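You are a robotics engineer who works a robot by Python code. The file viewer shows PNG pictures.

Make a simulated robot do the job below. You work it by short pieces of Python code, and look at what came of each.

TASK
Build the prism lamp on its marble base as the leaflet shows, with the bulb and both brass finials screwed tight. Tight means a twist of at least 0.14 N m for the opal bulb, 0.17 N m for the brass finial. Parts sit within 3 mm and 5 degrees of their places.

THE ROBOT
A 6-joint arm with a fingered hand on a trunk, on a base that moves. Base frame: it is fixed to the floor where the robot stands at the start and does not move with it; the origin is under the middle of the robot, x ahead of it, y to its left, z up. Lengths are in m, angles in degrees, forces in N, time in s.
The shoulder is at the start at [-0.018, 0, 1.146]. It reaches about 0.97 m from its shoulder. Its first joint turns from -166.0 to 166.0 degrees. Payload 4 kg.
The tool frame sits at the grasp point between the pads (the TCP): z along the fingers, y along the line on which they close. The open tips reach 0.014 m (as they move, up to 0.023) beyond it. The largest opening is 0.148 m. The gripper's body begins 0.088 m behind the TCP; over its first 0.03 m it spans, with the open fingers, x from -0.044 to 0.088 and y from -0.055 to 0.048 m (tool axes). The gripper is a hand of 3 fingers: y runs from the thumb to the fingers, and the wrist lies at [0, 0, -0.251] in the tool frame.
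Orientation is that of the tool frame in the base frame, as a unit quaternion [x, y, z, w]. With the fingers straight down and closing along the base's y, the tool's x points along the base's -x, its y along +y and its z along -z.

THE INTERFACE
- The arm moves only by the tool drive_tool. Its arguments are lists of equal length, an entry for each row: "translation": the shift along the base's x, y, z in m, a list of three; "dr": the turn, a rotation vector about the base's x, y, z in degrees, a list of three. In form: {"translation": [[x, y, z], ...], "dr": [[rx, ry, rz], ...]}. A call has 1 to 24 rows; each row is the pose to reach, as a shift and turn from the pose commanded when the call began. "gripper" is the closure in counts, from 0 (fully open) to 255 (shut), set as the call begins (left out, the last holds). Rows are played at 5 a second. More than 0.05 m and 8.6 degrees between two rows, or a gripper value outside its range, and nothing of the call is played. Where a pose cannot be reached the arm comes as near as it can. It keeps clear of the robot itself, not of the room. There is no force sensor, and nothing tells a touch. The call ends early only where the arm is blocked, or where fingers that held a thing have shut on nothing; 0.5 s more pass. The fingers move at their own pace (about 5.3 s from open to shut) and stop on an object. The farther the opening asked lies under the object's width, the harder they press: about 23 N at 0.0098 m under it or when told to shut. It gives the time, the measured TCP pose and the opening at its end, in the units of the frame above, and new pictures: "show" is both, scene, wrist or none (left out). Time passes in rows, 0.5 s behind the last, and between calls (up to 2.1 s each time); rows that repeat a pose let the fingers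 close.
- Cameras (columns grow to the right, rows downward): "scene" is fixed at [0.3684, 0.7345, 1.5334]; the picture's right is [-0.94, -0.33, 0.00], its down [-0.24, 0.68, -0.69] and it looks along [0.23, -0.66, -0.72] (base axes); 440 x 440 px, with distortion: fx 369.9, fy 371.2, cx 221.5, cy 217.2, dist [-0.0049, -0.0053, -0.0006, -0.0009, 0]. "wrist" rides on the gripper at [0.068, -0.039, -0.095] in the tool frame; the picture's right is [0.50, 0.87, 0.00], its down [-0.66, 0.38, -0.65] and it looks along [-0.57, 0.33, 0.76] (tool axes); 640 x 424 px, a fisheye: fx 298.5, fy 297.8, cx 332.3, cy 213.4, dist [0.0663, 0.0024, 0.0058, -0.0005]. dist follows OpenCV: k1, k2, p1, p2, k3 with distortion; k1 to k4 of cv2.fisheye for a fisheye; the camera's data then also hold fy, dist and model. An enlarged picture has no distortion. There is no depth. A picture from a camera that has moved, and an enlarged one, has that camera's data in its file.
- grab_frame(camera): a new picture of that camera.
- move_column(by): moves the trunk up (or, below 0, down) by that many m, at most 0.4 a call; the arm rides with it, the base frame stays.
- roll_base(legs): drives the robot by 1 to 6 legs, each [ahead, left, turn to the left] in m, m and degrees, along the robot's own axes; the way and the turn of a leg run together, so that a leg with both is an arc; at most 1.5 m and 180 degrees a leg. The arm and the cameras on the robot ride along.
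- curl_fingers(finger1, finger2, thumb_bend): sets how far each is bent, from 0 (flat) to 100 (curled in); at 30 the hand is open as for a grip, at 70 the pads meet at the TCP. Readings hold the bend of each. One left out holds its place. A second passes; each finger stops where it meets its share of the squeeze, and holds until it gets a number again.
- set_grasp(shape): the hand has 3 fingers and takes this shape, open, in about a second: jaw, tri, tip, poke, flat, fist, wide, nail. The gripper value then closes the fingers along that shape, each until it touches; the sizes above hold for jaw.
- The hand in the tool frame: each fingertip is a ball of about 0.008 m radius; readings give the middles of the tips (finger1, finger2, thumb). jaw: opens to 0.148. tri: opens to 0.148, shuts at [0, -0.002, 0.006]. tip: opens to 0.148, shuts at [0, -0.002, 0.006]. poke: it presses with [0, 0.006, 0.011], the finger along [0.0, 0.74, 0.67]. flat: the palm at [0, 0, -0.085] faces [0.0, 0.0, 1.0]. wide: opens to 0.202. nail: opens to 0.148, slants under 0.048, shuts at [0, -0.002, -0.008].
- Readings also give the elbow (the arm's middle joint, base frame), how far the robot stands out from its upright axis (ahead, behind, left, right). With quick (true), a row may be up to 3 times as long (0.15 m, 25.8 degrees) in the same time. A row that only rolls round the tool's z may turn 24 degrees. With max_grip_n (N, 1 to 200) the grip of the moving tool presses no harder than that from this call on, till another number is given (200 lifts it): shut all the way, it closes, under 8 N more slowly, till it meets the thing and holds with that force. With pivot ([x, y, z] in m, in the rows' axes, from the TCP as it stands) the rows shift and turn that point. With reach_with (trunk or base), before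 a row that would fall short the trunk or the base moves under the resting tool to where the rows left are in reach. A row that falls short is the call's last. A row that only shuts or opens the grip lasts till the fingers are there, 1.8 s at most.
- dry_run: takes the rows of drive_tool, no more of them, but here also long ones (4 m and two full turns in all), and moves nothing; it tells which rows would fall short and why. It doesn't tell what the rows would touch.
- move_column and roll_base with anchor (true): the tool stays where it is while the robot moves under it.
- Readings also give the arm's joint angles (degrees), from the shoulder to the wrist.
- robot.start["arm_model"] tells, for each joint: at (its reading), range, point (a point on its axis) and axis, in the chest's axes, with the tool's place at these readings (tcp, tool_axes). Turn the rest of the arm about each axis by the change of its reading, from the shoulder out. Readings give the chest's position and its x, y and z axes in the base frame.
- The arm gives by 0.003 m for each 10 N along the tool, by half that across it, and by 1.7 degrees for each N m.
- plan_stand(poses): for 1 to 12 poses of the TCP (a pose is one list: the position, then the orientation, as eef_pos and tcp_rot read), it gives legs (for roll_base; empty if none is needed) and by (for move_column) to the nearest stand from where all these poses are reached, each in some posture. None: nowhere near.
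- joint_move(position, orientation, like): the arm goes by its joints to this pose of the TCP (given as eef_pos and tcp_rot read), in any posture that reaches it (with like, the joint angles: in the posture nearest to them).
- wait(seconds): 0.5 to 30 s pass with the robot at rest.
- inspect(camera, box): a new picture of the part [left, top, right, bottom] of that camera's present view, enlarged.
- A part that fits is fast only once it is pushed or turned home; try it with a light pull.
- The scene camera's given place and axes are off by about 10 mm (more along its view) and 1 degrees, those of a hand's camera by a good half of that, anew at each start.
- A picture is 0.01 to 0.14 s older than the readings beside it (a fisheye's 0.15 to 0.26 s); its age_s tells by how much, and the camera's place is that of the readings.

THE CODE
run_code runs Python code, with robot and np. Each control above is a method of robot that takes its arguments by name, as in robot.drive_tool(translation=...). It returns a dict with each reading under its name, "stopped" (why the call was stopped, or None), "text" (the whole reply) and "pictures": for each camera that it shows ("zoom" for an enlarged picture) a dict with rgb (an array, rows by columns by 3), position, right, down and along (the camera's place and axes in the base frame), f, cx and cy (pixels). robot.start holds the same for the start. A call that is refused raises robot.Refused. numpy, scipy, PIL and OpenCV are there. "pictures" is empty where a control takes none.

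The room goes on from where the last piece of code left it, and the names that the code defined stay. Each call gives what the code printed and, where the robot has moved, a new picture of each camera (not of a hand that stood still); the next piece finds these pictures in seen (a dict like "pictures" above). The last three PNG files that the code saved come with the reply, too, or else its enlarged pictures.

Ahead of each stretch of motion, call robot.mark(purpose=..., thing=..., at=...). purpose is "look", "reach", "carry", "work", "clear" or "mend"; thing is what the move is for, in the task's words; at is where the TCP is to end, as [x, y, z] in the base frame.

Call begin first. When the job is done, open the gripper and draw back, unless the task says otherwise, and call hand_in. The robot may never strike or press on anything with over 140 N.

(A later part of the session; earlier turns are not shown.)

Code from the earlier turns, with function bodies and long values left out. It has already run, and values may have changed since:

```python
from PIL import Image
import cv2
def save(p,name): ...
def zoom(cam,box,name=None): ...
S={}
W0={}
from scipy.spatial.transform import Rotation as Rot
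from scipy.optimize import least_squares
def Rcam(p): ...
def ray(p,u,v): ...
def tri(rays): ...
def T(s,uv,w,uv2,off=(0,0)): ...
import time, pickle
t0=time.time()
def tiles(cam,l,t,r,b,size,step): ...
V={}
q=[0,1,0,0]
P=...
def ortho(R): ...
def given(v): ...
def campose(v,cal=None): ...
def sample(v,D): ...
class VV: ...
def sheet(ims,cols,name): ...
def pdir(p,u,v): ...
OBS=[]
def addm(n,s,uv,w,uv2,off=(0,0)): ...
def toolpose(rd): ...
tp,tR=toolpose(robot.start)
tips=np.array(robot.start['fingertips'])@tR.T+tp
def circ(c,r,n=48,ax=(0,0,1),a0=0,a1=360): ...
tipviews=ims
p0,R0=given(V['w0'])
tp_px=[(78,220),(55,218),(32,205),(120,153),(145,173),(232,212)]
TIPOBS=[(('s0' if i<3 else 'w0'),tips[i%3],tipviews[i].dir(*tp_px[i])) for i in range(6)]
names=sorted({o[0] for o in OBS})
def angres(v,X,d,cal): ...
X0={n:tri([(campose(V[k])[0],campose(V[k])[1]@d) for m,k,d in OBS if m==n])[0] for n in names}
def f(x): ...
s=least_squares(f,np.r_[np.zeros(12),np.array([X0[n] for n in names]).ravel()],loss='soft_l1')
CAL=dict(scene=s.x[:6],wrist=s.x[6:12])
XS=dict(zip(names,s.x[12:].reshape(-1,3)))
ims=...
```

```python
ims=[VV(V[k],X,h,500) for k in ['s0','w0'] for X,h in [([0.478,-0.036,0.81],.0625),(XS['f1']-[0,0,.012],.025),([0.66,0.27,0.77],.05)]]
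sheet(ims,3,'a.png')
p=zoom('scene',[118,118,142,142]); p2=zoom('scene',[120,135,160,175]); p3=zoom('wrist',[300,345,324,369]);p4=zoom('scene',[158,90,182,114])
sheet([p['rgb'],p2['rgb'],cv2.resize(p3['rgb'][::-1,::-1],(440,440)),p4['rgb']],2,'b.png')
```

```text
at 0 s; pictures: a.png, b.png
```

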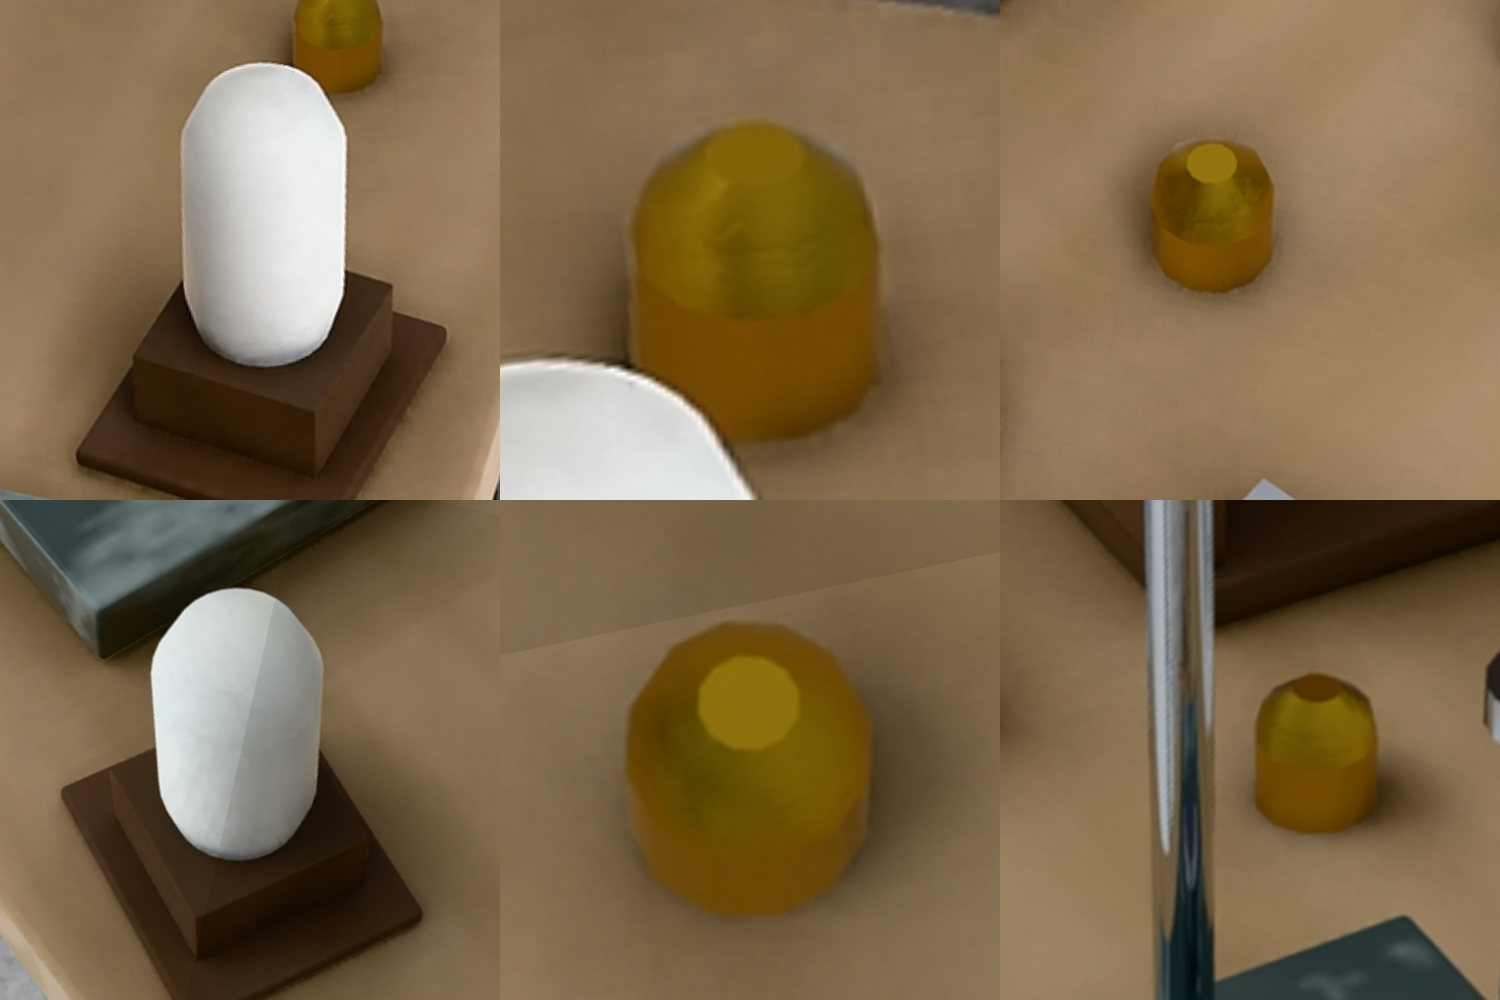

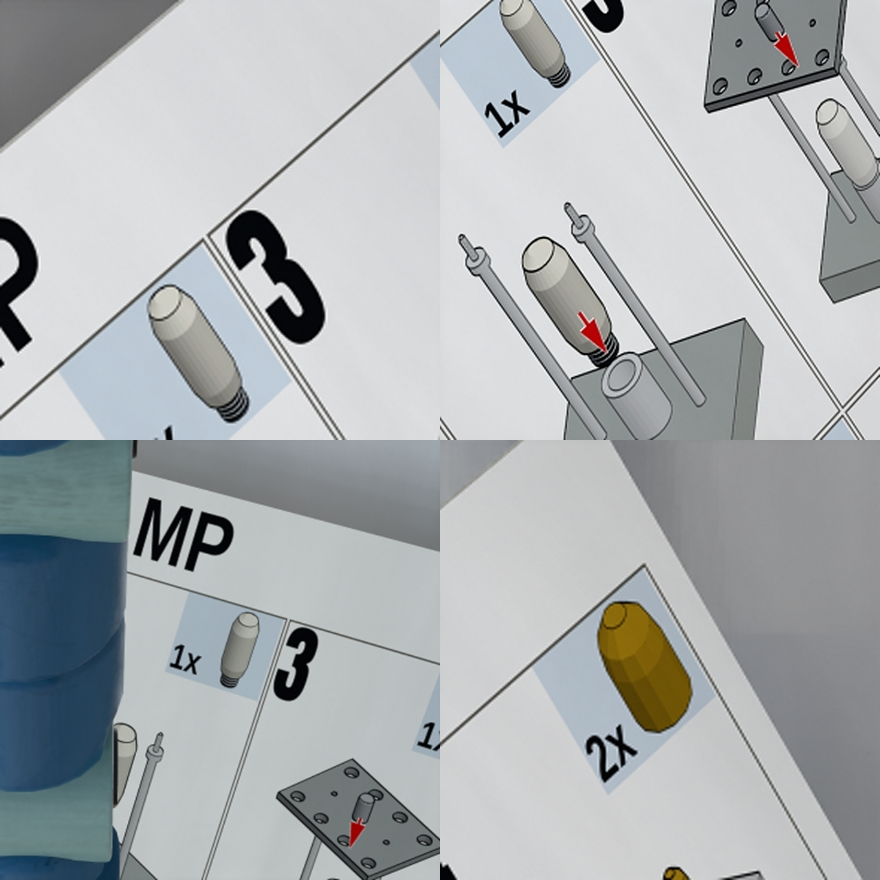

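```python
def hull_px(a,c,prof,ax=(0,0,1)):
    ax=np.array(ax,float)
    P=np.vstack([circ(np.array(c)+ax*z,r,64,ax) for z,r in prof]); q=a.proj(P).astype(np.float32)
    return cv2.convexHull(q)[:,0]
def sdist(pts,q):
    # signed distance from pts to convex hull of q, by support function
    an=np.linspace(0,2*np.pi,360,endpoint=False); N=np.stack([np.cos(an),np.sin(an)],1)
    return (pts@N.T-(q@N.T).max(0)).max(1)
def revol(c,prof,ax=(0,0,1),n=64):
    ax=np.array(ax,float); ax=ax/np.linalg.norm(ax)
    return np.vstack([circ(np.array(c)+ax*z,r,n,ax) for z,r in prof])
def white_contour(a):
    im=a.img.astype(int); m=((im[...,2]>125)&(im[...,2]>0.85*im[...,0])).astype(np.uint8)
    m=cv2.morphologyEx(m,cv2.MORPH_OPEN,np.ones((5,5),np.uint8))
    cs,_=cv2.findContours(m,cv2.RETR_EXTERNAL,cv2.CHAIN_APPROX_NONE); return max(cs,key=cv2.contourArea)[:,0].astype(float)
A=[ims[0],ims[3]]; C=[white_contour(a)[::3] for a in A]
def bprof(x): return [(x[2],x[3]),(x[4],x[5]),(x[6],x[5]),(x[7],x[8])]
def f(x): return np.concatenate([sdist(c,a.proj(revol([x[0],x[1],0],bprof(x)))) for a,c in zip(A,C)])
s=least_squares(f,[0.476,-0.036,0.862,0.013,0.85,0.02,0.80,0.788,0.016],loss='soft_l1',x_scale=0.001); print(s.x,np.std(s.fun))
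for a in A: a.dots(revol([s.x[0],s.x[1],0],bprof(s.x)))
sheet(A,2,'a.png')
# knuckles of finger1 and finger2 in scene zoom; finger1/thumb in wrist
def wray(k,d):
    p,R=campose(V[k]); return p,R@d
h=S['hand']; g=lambda u,v: pdir(h,(u+.5)/3-.5,(v+.5)/3-.5)
wt=V['w0']['tiles']
for n,a,b in [('f1 distal',g(908,963),pdir(wt[13],323,325)),('f1 mid',g(901,765),pdir(wt[13],503,610))]:
    X,e=tri([wray('s0',a),wray('w0',b)]); Xt=tR.T@(X-tp)
    print(n,Xt,e,'r',Xt@[np.cos(np.pi/6),.5,0],'lat',Xt@[-.5,np.cos(np.pi/6),0])
# plane intersections
def onplane(o,d,n,off):
    o=tR.T@(o-tp); d=tR.T@d; return o+d*(off-o@n)/(d@n)
e1=np.array([np.cos(np.pi/6),.5,0]); n1=np.array([-.5,np.cos(np.pi/6),0])
for w in (0.009,0.010,0.011):
  for n,a,b in [('f1 distal',g(908,963),pdir(wt[13],323,325)),('f1 mid',g(901,765),pdir(wt[13],503,610))]:
    X=onplane(*wray('s0',a),n1,w); Y=onplane(*wray('w0',b),n1,-w); print(w,n,X@e1,X[2],Y@e1,Y[2])
X=onplane(*wray('s0',g(850,462)),n1,0); print('base',X@e1,X[2])
```

```text
[ 0.4734 -0.0343  0.8617  0.0136  0.8519  0.0188  0.8043  0.7899  0.0159] 10.612038844870577
f1 distal [ 0.0685  0.0349 -0.0119] [3.9, 3.9] r 0.07678375221699249 lat -0.004009172199986318
f1 mid [ 0.0582  0.03   -0.0444] [4.2, 4.2] r 0.06541130664726039 lat -0.0030762540389821288
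0.009 f1 distal 0.07869948688361944 -0.016601653903390856 0.07744091893709007 -0.016540843992988358
0.009 f1 mid 0.06661721212111796 -0.04833833654783626 0.0665301181829508 -0.0476289910940754
0.01 f1 distal 0.07916710180455164 -0.01708484520855852 0.07659456218233088 -0.017788689258119203
0.01 f1 mid 0.06710022419768452 -0.04878108392571362 0.06588200649329515 -0.04831197664955888
0.011 f1 distal 0.07963471672548372 -0.017568036513726182 0.07574820542757169 -0.019036534523250034
0.011 f1 mid 0.06758323627425103 -0.04922383130359098 0.06523389480363949 -0.048994962205042354
base 0.03719679165310755 -0.08904137594199618
at 0 s; pictures: a.png
```

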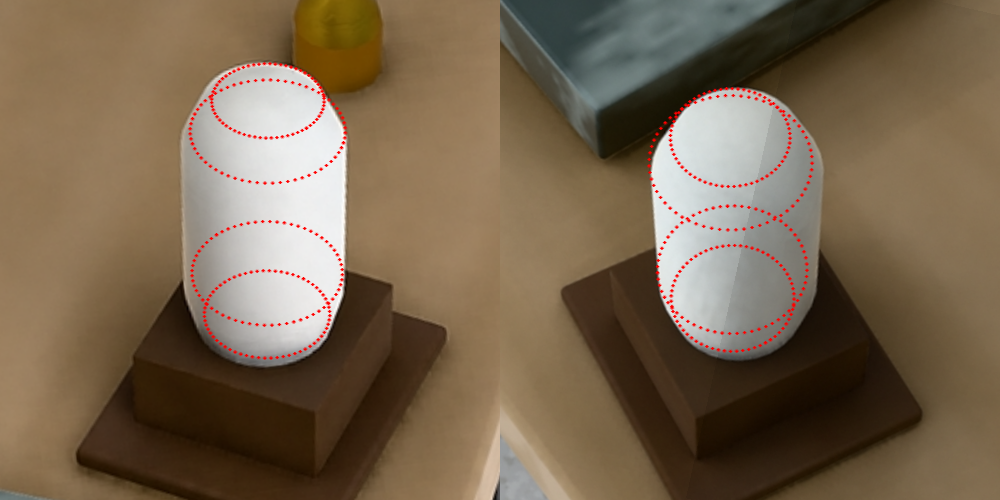

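```python
p=zoom('scene',[160,160,440,440]); 
vs=dict(cam='scene',tiles=[p])
def pj(p,X,v=None):
    P,R=campose(v or dict(cam='scene',tiles=[p])); q=(np.array(X,float)-P)@R; return q[...,:2]/q[...,2:]*p['f']+[p['cx'],p['cy']]
def bp(p,u,v,z,cam='scene'):
    P,R=campose(dict(cam=cam,tiles=[p])); d=R@pdir(p,u,v); return P+d*(z-P[2])/d[2]
Image.fromarray(p['rgb']).resize((1320,1320),Image.LANCZOS).save('a.png')
sc=robot.start['pictures']['scene']
for n,(u,v,z) in dict(tFR=(306,180,.757),tFL=(204,401,.757),tBL=(16,307,.757),toeL=(343,396,0.02),toeR=(346,348,.02),legR=(269,310,0),wall=(287,304,0)).items(): print(n,bp(sc,u,v,z))
```

```text
tFR [ 0.3936 -0.2249  0.757 ]
tFL [0.4798 0.5055 0.757 ]
tBL [0.9728 0.4462 0.757 ]
toeL [0.0751 0.1132 0.02  ]
toeR [ 0.0807 -0.0874  0.02  ]
legR [ 0.4319 -0.1746  0.    ]
wall [ 0.3586 -0.2314  0.    ]
at 0 s; pictures: a.png
```

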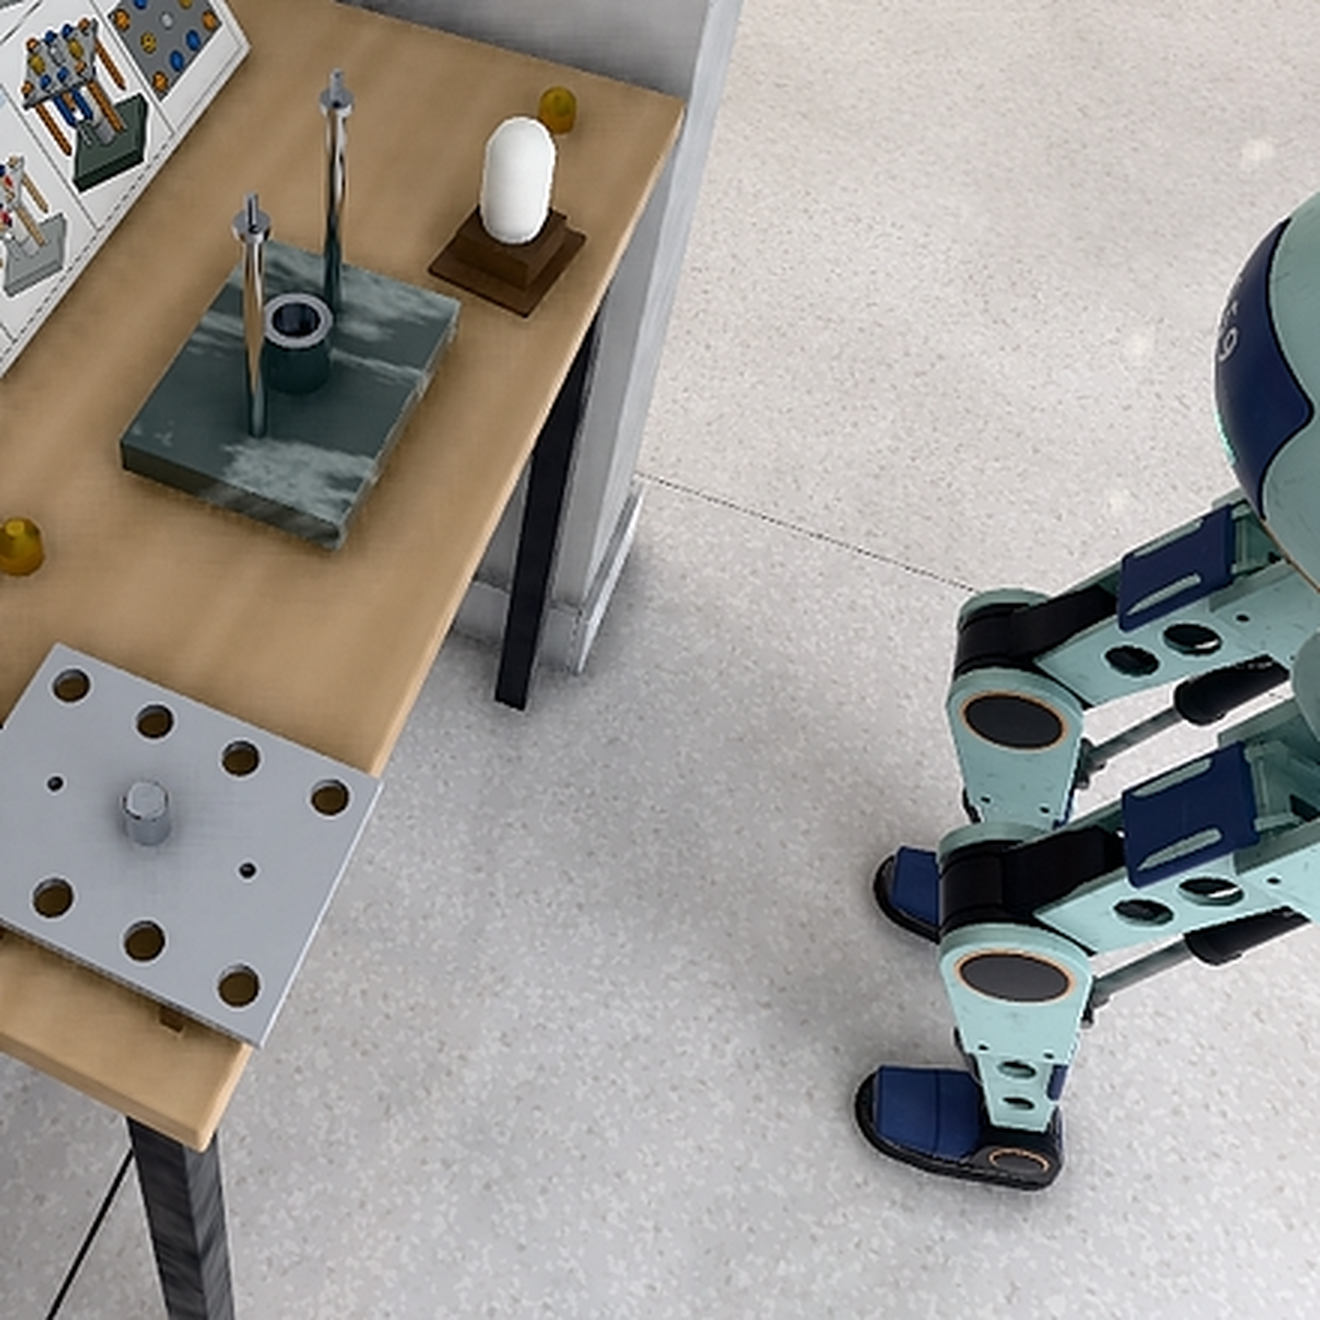

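```python
AM=robot.start['arm_model']
def chest(rd): return np.array(rd['chest position']),ortho(np.array(rd['chest axes']).T)
def fk(q,ch):
    R=np.eye(3);t=np.zeros(3);pts=[]
    for i in range(7):
        a=np.array(AM['axis'][i]);p=np.array(AM['point'][i]); pts.append(R@p+t)
        if np.linalg.norm(a)<.5: continue
        Ri=Rot.from_rotvec(a/np.linalg.norm(a)*np.radians(q[i]-AM['at'][i])).as_matrix()
        t=t+R@(p-Ri@p);R=R@Ri
    return ch[0]+ch[1]@(R@np.array(AM['tcp'])+t), ch[1]@R@ortho(np.array(AM['tool_axes']).T), np.array(pts)@ch[1].T+ch[0]
RD0=np.diag([-1.,1,-1])
def Rpsi(psi): return Rot.from_euler('z',psi,degrees=True).as_matrix()@RD0
def ik(p,R,ch,q0):
    idx=[0,1,3,4,5,6]
    def f(x):
        q=np.zeros(7);q[idx]=x;P,Q,_=fk(q,ch); return np.r_[(P-p)*10,Rot.from_matrix(Q@R.T).as_rotvec()]
    s=least_squares(f,np.array(q0,float)[idx]); q=np.zeros(7);q[idx]=s.x; return q,np.abs(s.fun).max()
ch0=chest(robot.start)
for bx,by in [(0.27,0.20),(0.25,0.22)]:
    ch=(ch0[0]+[bx,by,0],ch0[1]); print(bx,by)
    for n,p in dict(bulb=[.475,-.035,.86],sock=[.565,.116,.9],fin1=[.472,-.17,.78],fin2=[.67,.27,.78],plate=[.546,.395,.8],top=[.565,.116,.975],hi=[.51,.19,1.12],rack=[.878,.387,.935],rackhi=[.878,.387,1.085]).items():
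        q,e=ik(np.array(p),Rpsi(0),ch,robot.start['joint angles']); print(n,q.round(1),round(e,4))
```

```text
0.27 0.2
bulb [  46.2   27.     0.   138.6   24.5   10.9 -160.1] 0.0
sock [  15.2   18.2    0.   138.9    5.6   16.9 -110.5] 0.0
fin1 [  58.    46.6    0.   116.1   21.1   14.9 -168.3] 0.0
fin2 [ -9.2  43.3   0.  117.5  -4.4  13.1 -76.5] 0.0
plate [-32.7  38.    0.  131.6 -33.4   6.1 -24.2] 0.0
top [  15.6    6.     0.   137.2    3.3   30.9 -108.3] 0.0
hi [  2.6 -20.7   0.  135.6   0.3  58.9 -92.7] 0.0
rack [-16.8  50.4   0.   62.5  -2.1  61.  -72.3] 0.0
rackhi [-17.2  42.9   0.   51.8  -1.9  79.4 -72.5] 0.0
0.25 0.22
bulb [  46.1   28.6    0.   133.6   18.8   14.1 -154.2] 0.0
sock [  17.5   20.1    0.   134.5    5.7   19.5 -112.7] 0.0
fin1 [  57.2   48.1    0.   110.7   16.8   18.5 -163. ] 0.0
fin2 [ -6.3  44.2   0.  114.1  -2.6  15.4 -81.2] 0.0
plate [ -28.4   38.     0.   130.4  154.    -6.8 -215.9] 0.0
top [  17.9    8.8    0.   132.8    3.6   32.5 -110.9] 0.0
hi [  6.9 -17.2   0.  132.6   0.9  58.4 -97.3] 0.0
rack [-14.6  53.    0.   57.1  -1.8  63.8 -74.7] 0.0
rackhi [-15.   46.4   0.   44.9  -1.6  82.6 -74.9] 0.0
at 0 s; pictures: none, as the robot has not moved
```

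```python
robot.mark(purpose='reach',thing='opal bulb',at=[0.475,-0.035,0.86])
rd=robot.roll_base(legs=[[0.15,0.07,0]])
print(rd['text'])
g=robot.grab_frame(camera='wrist'); print(g.keys())
p=g['pictures']['wrist']; tp,tR=toolpose(rd); print(tR.T@(p['position']-tp)); print(tR.T@Rcam(p))
```

```text
t: 3.6
eef_pos: [0.3789, -0.1755, 1.1399]
tcp_rot: [0.001, 1.0, 0.0, 0.0]
width: 0.148
shape: jaw
bend: [30.0, 30.0, 30.0]
fingertips: [[0.0711, 0.0407, 0.0053], [-0.0712, 0.0415, 0.0064], [0.0001, -0.0817, 0.0062]]
joint angles: [27.8, 3.1, 0.0, 107.9, 3.3, 63.5, -119.1]
elbow: [0.0954, -0.0205, 1.5094]
trunk travel left (down, up): [-0.293, 0.024]
robot x, y, heading: [0.0208, 0.0086, -0.0]
stands out: [0.443, 0.262, 0.336, 0.275]
chest position: [-0.0287, 0.0089, 1.1482]
chest axes: [[0.994, 0.0, -0.109], [0.0, 1.0, 0.0], [0.109, 0.0, 0.994]]
stopped in leg 1: the robot was blocked (the scanner: something stands in an arm's way); the commanded pose is now the measured one
dict_keys(['stopped', 'text', 'taken', 'pictures'])
[ 0.0683 -0.04   -0.0921]
[[ 0.5014 -0.6543 -0.5659]
 [ 0.8652  0.379   0.3283]
 [-0.0003 -0.6543  0.7562]]
at 4 s; pictures: scene, wrist
```

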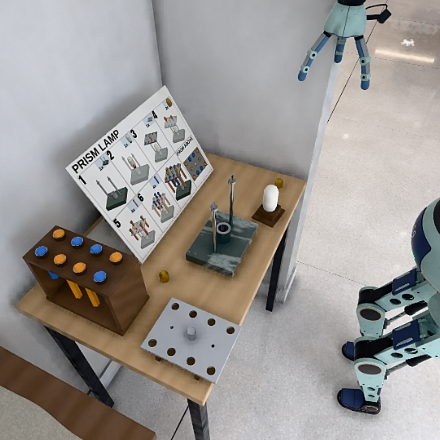

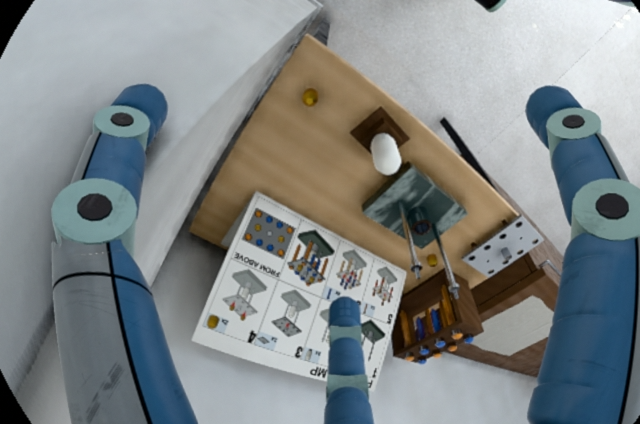

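```python
rd1=rd
wz=zoom('wrist',[150,0,370,220],'a.png')
sz=zoom('scene',[250,0,440,190]); sz2=zoom('scene',[260,240,340,320]); sheet([cv2.resize(sz['rgb'],(880,880),interpolation=cv2.INTER_CUBIC),cv2.resize(sz2['rgb'],(880,880),interpolation=cv2.INTER_CUBIC)],2,'b.png')
w=seen['wrist']['rgb'].astype(float); Image.fromarray(((w-100)*2).clip(0,255).astype(np.uint8)).resize((1280,848)).save('c.png')
```

```text
at 4 s; pictures: a.png, b.png, c.png
```

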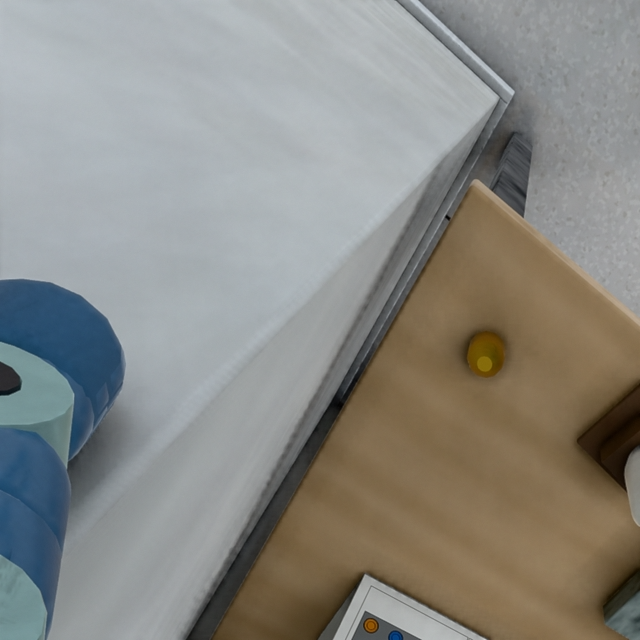

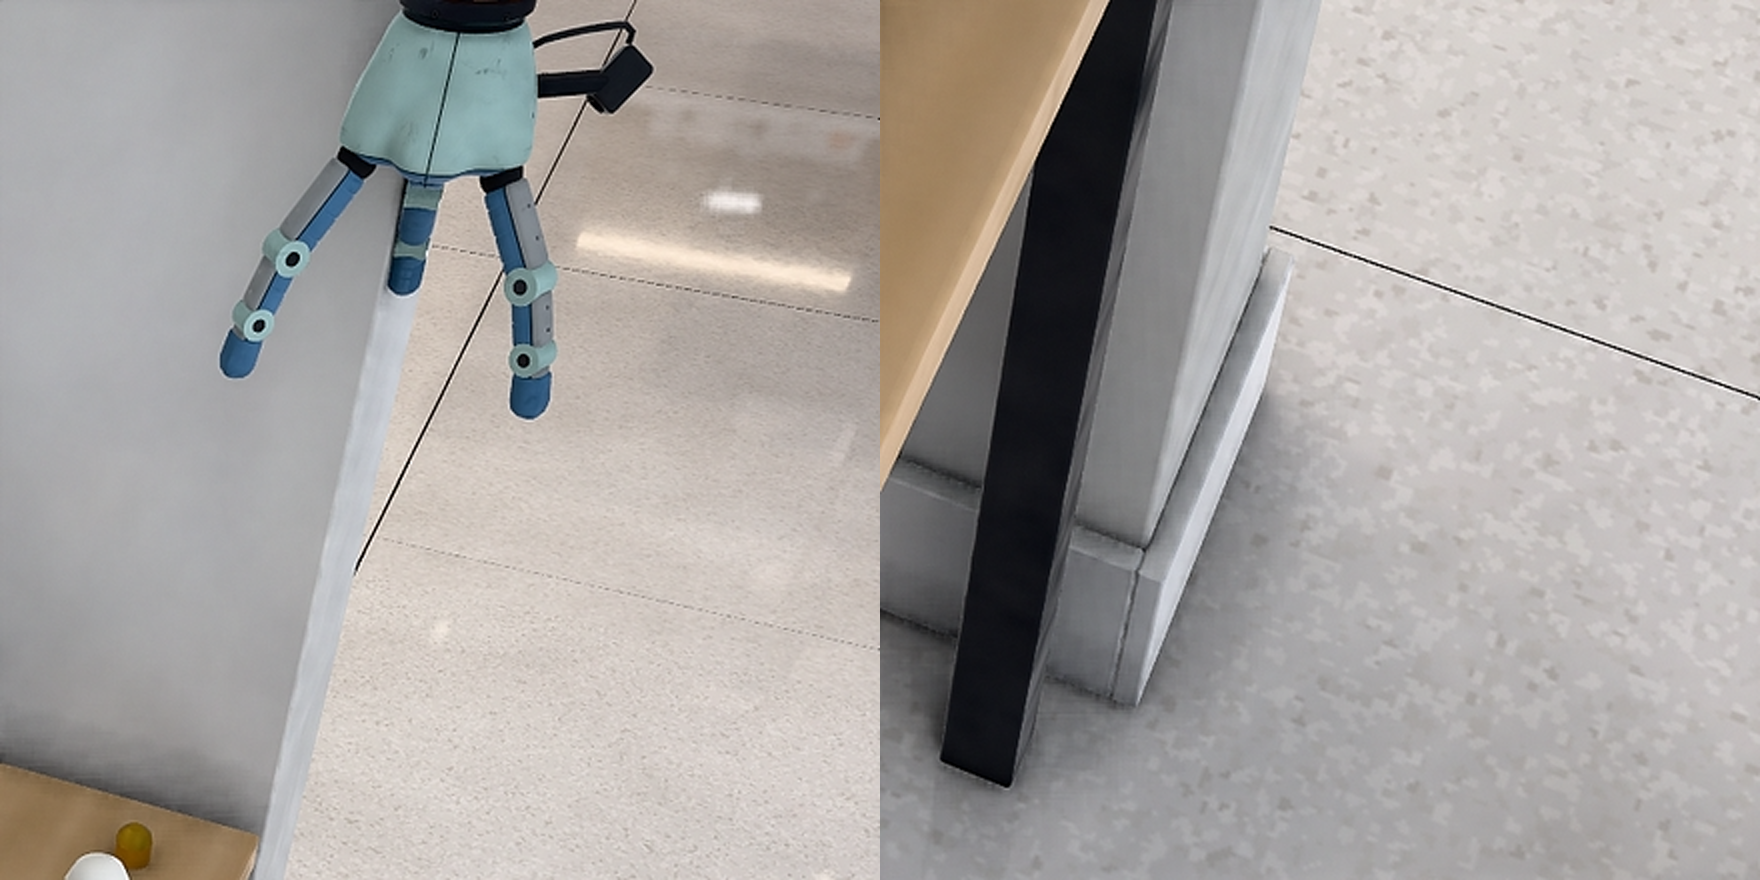

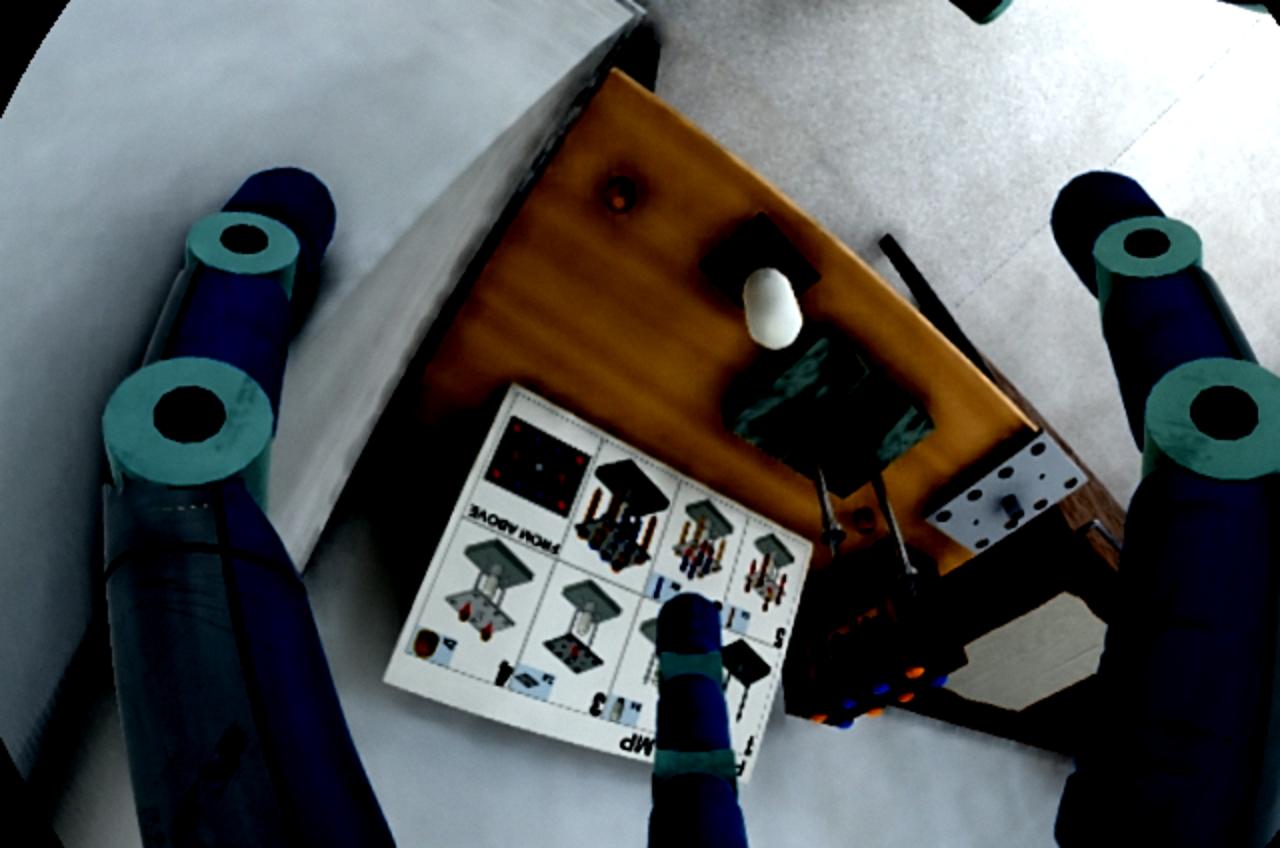

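```python
def prayw(p,u,v,cam):
    P,R=campose(dict(cam=cam,tiles=[p])); return P,R@pdir(p,u,v)
def tri2(rays):
    A=[];b=[]
    for o,d in rays:
        n=np.array([-d[1],d[0]]);n/=np.linalg.norm(n);A.append(n);b.append(n@o[:2])
    return np.linalg.lstsq(np.array(A),np.array(b),rcond=None)[0]
print(tri2([prayw(wz,300,303,'wrist'),prayw(wz,160,448,'wrist'),prayw(sz,378/2,310/2,'scene'),prayw(sz,307/2,620/2,'scene')]))
print(tri([prayw(wz,499,97,'wrist'),prayw(sz2,(1145-880)/2,548/2,'scene')]))
print(tri([prayw(wz,474,181,'wrist'),prayw(sz,258/2,836/2,'scene')]))
V['w1']=dict(cam='wrist',tiles=tiles('wrist',280,40,560,380,106,90),rd=rd1)
```

```text
[ 0.3905 -0.2443]
(array([ 0.386 , -0.2429,  0.0914]), [0.6, 0.6])
(array([ 0.3907, -0.2217,  0.7551]), [1.5, 1.5])
at 4 s; pictures: 079_zoom.png, 080_zoom.png, 081_zoom.png
```

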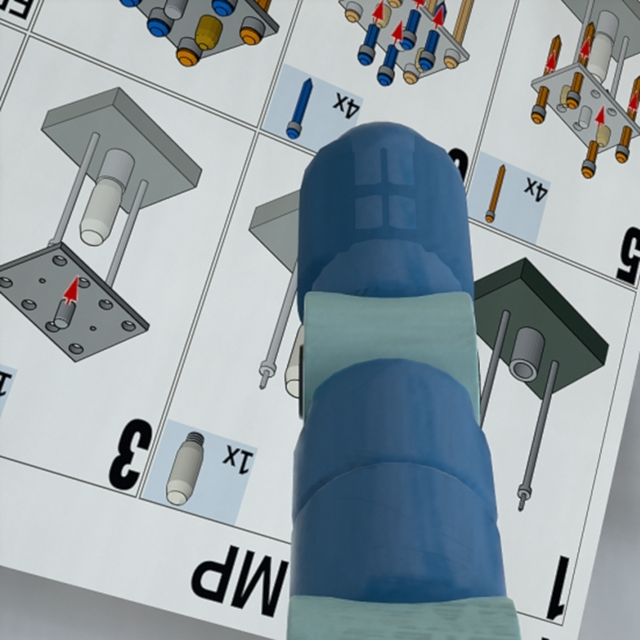

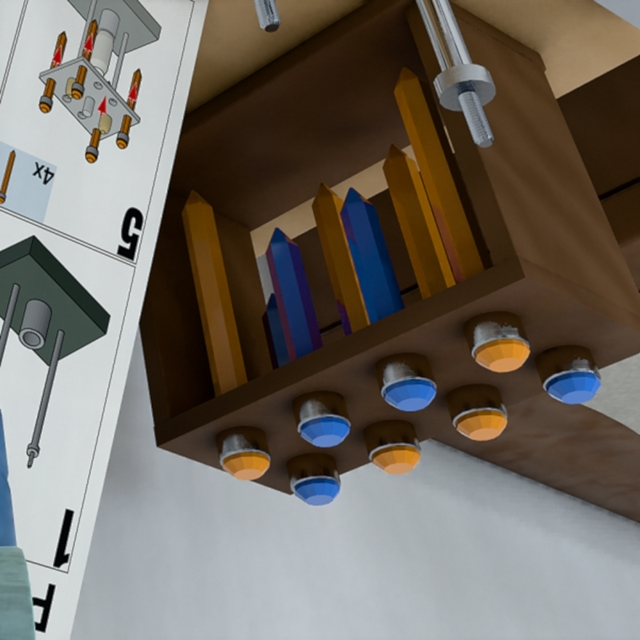

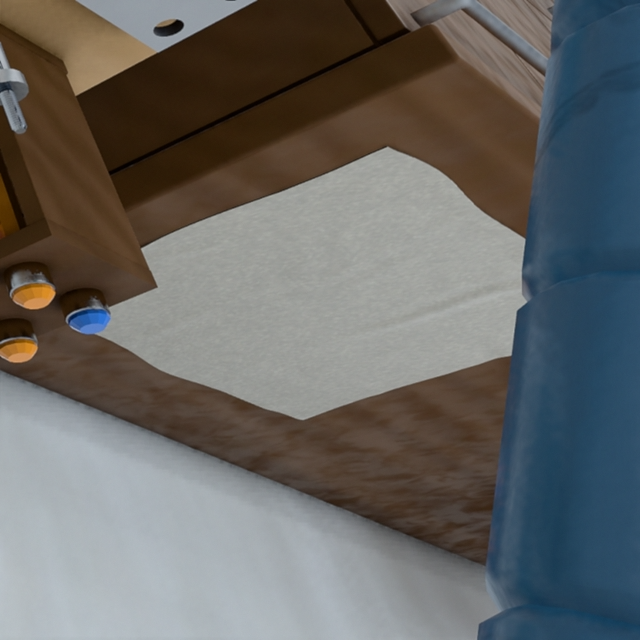

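```python
from scipy.spatial.transform import Slerp
from scipy.ndimage import gaussian_filter1d
ST=dict(p=np.array(rd1['eef_pos']),R=toolpose(rd1)[1],psi=0.,rd=rd1)
LOG=[]
def cnt(w): return int(round(255*(1-w/0.148)))
def psi_of(R):
    M=R@RD0.T; return np.degrees(np.arctan2(M[1,0]-M[0,1],M[0,0]+M[1,1]))
def brief(rd):
    p,R=toolpose(rd)
    print('t',rd['t'],'pos',p,'err',((p-ST['p'])*1000).round(1),'rot err',np.degrees(Rot.from_matrix(R@ST['R'].T).as_rotvec()).round(2),'psi',round(ST['psi'],1),'w',rd['width'],'q',rd['joint angles'],'STOP' if rd['stopped'] else '',rd['stopped'] or '')
def play(rows,**kw):
    # rows: list of (x,y,z,psi[,tiltx,tilty])
    def RR(r): return (Rot.from_rotvec(np.radians([r[4],r[5],0])).as_matrix() if len(r)>4 else np.eye(3))@Rpsi(r[3])
    tr=[(np.array(r[:3])-ST['p']).tolist() for r in rows]
    dr=[np.degrees(Rot.from_matrix(RR(r)@ST['R'].T).as_rotvec()).tolist() for r in rows]
    if kw.pop('dry',False): return robot.dry_run(translation=tr,dr=dr)
    rd=robot.drive_tool(translation=tr,dr=dr,**kw)
    ST.update(p=np.array(rows[-1][:3],float),R=RR(rows[-1]),psi=float(rows[-1][3]),rd=rd)
    LOG.append((ST['p'].copy(),ST['R'].copy(),{k:v for k,v in rd.items() if k!='pictures'}))
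    brief(rd)
    if rd['stopped']: print(rd['text'])
    return rd
def path(wps,step=0.035,dang=7.5,blend=0.02,start=None):
    P=np.array([list(start) if start is not None else list(ST['p'])+[ST['psi']]]+[list(w) for w in wps],float)
    cost=lambda D: np.maximum(np.linalg.norm(D[:,:3],axis=1)/step,np.abs(D[:,3])/dang)
    s=np.r_[0,np.cumsum(np.maximum(cost(np.diff(P,axis=0)),1e-6))]; N=1500; u=np.linspace(0,s[-1],N)
    D=np.stack([np.interp(u,s,P[:,k]) for k in range(4)],1)
    h=int(min(blend/step/s[-1]*N/2,N/4))
    if len(P)>2 and h>0:
        for _ in range(2):
            E=np.vstack([2*D[0]-D[h:0:-1],D,2*D[-1]-D[-2:-h-2:-1]]); D=np.stack([np.convolve(E[:,k],np.ones(2*h+1)/(2*h+1),'valid') for k in range(4)],1)
    s=np.r_[0,np.cumsum(cost(np.diff(D,axis=0)))]; L=s[-1]
    n=max(2,int(np.ceil(L)))
    while True:
        w=np.minimum(1,np.minimum(np.arange(n)+.7,n-np.arange(n)-.3)/2)
        if w.max()*L/w.sum()<=1: break
        n+=1
    t=np.cumsum(w)/w.sum()*L
    rows=np.stack([np.interp(t,s,D[:,k]) for k in range(4)],1); rows[-1]=P[-1]
    return [list(r) for r in rows]
def go(wps,step=0.035,dang=7.5,blend=0.02,hold=0,**kw):
    rows=path(wps,step,dang,blend); rows+=[rows[-1]]*hold
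    assert len(rows)<=24,len(rows)
    return play(rows,**kw)
robot.mark(purpose='reach',thing='opal bulb',at=[0.475,-0.035,0.86])
rd=go([[0.358,-0.14,1.125,3],[0.345,-0.097,1.06,20]],gripper=cnt(0.075),step=0.02,dang=4)
print(rd['fingertips'],rd['bend'])
if not rd['stopped']:
    rd=robot.roll_base(legs=[[0.13,0.062,0]]); print(rd['text'])
```

```text
t 5.6 pos [ 0.3459 -0.0959  1.0583] err [ 0.9  1.1 -1.7] rot err [-0.15  0.21  0.04] psi 20.0 w 0.0729 q [17.8, 0.4, 0.0, 125.9, 2.3, 47.9, -129.3]  
[[0.038, 0.0219, 0.006], [-0.0385, 0.0217, 0.0064], [-0.0003, -0.0446, 0.0052]] [51.0, 51.0, 50.0]
t: 7.3
eef_pos: [0.4794, -0.0333, 1.0576]
tcp_rot: [-0.174, 0.985, -0.001, -0.001]
width: 0.0745
shape: jaw
bend: [50.0, 50.0, 50.0]
fingertips: [[0.0389, 0.0228, 0.006], [-0.0392, 0.0226, 0.0055], [-0.0003, -0.0446, 0.0052]]
joint angles: [17.8, 0.3, 0.0, 126.1, 2.5, 47.7, -129.5]
elbow: [0.2113, 0.0586, 1.5153]
trunk travel left (down, up): [-0.293, 0.024]
robot x, y, heading: [0.1493, 0.0726, -0.1]
stands out: [0.384, 0.261, 0.337, 0.26]
chest position: [0.1056, 0.0716, 1.1493]
chest axes: [[0.994, -0.0001, -0.1098], [0.0001, 1.0, -0.0004], [0.1098, 0.0004, 0.994]]
at 7 s; pictures: scene, wrist
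```

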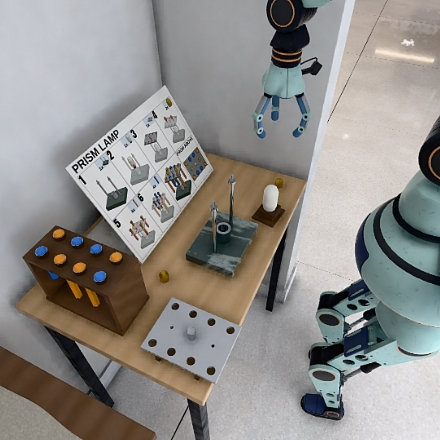

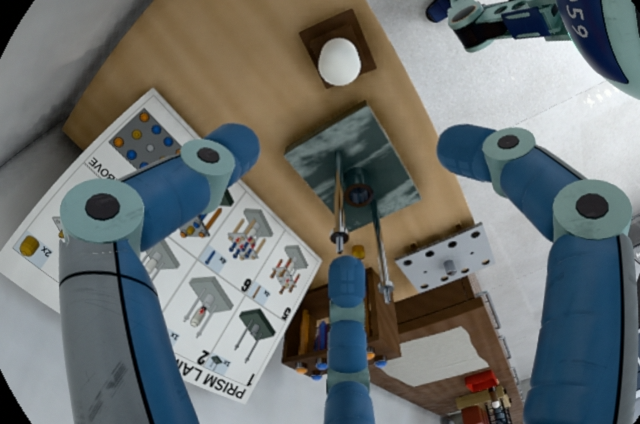

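```python
def sync(rd):
    p,R=toolpose(rd); ps=psi_of(R); ps+=360*round((ST['psi']-ps)/360); ST.update(p=p,R=R,psi=ps,rd=rd)
sync(rd); rd2=rd; ST['R']=Rpsi(19.95); ST['psi']=19.95
V['w2']=dict(cam='wrist',tiles=tiles('wrist',270,0,500,380,106,90)+tiles('wrist',50,100,280,260,160,90)+tiles('wrist',420,100,640,260,160,90),rd=rd2)
V['s2']=dict(cam='scene',tiles=[zoom('scene',[245,70,319,144]),zoom('scene',[235,0,345,110])],rd=rd2)
tp,tR=toolpose(rd2); p0,R0=given(V['w2']); print(tR.T@(p0-tp)); print(tR.T@R0)
sheet([cv2.resize(t['rgb'],(880,880),interpolation=cv2.INTER_CUBIC) for t in V['s2']['tiles']],2,'a.png')
sheet([VV(V['w2'],X,h,700) for X,h in [([.565,.116,.85],.14),([.546,.395,.78],.12),([.79,.36,.88],.15),([.475,-.035,.8],.06)]],2,'b.png')
```

```text
[ 0.0667 -0.0397 -0.0944]
[[ 0.501  -0.6534 -0.5675]
 [ 0.8654  0.3782  0.3287]
 [-0.0002 -0.6558  0.755 ]]
at 7 s; pictures: a.png, b.png
```

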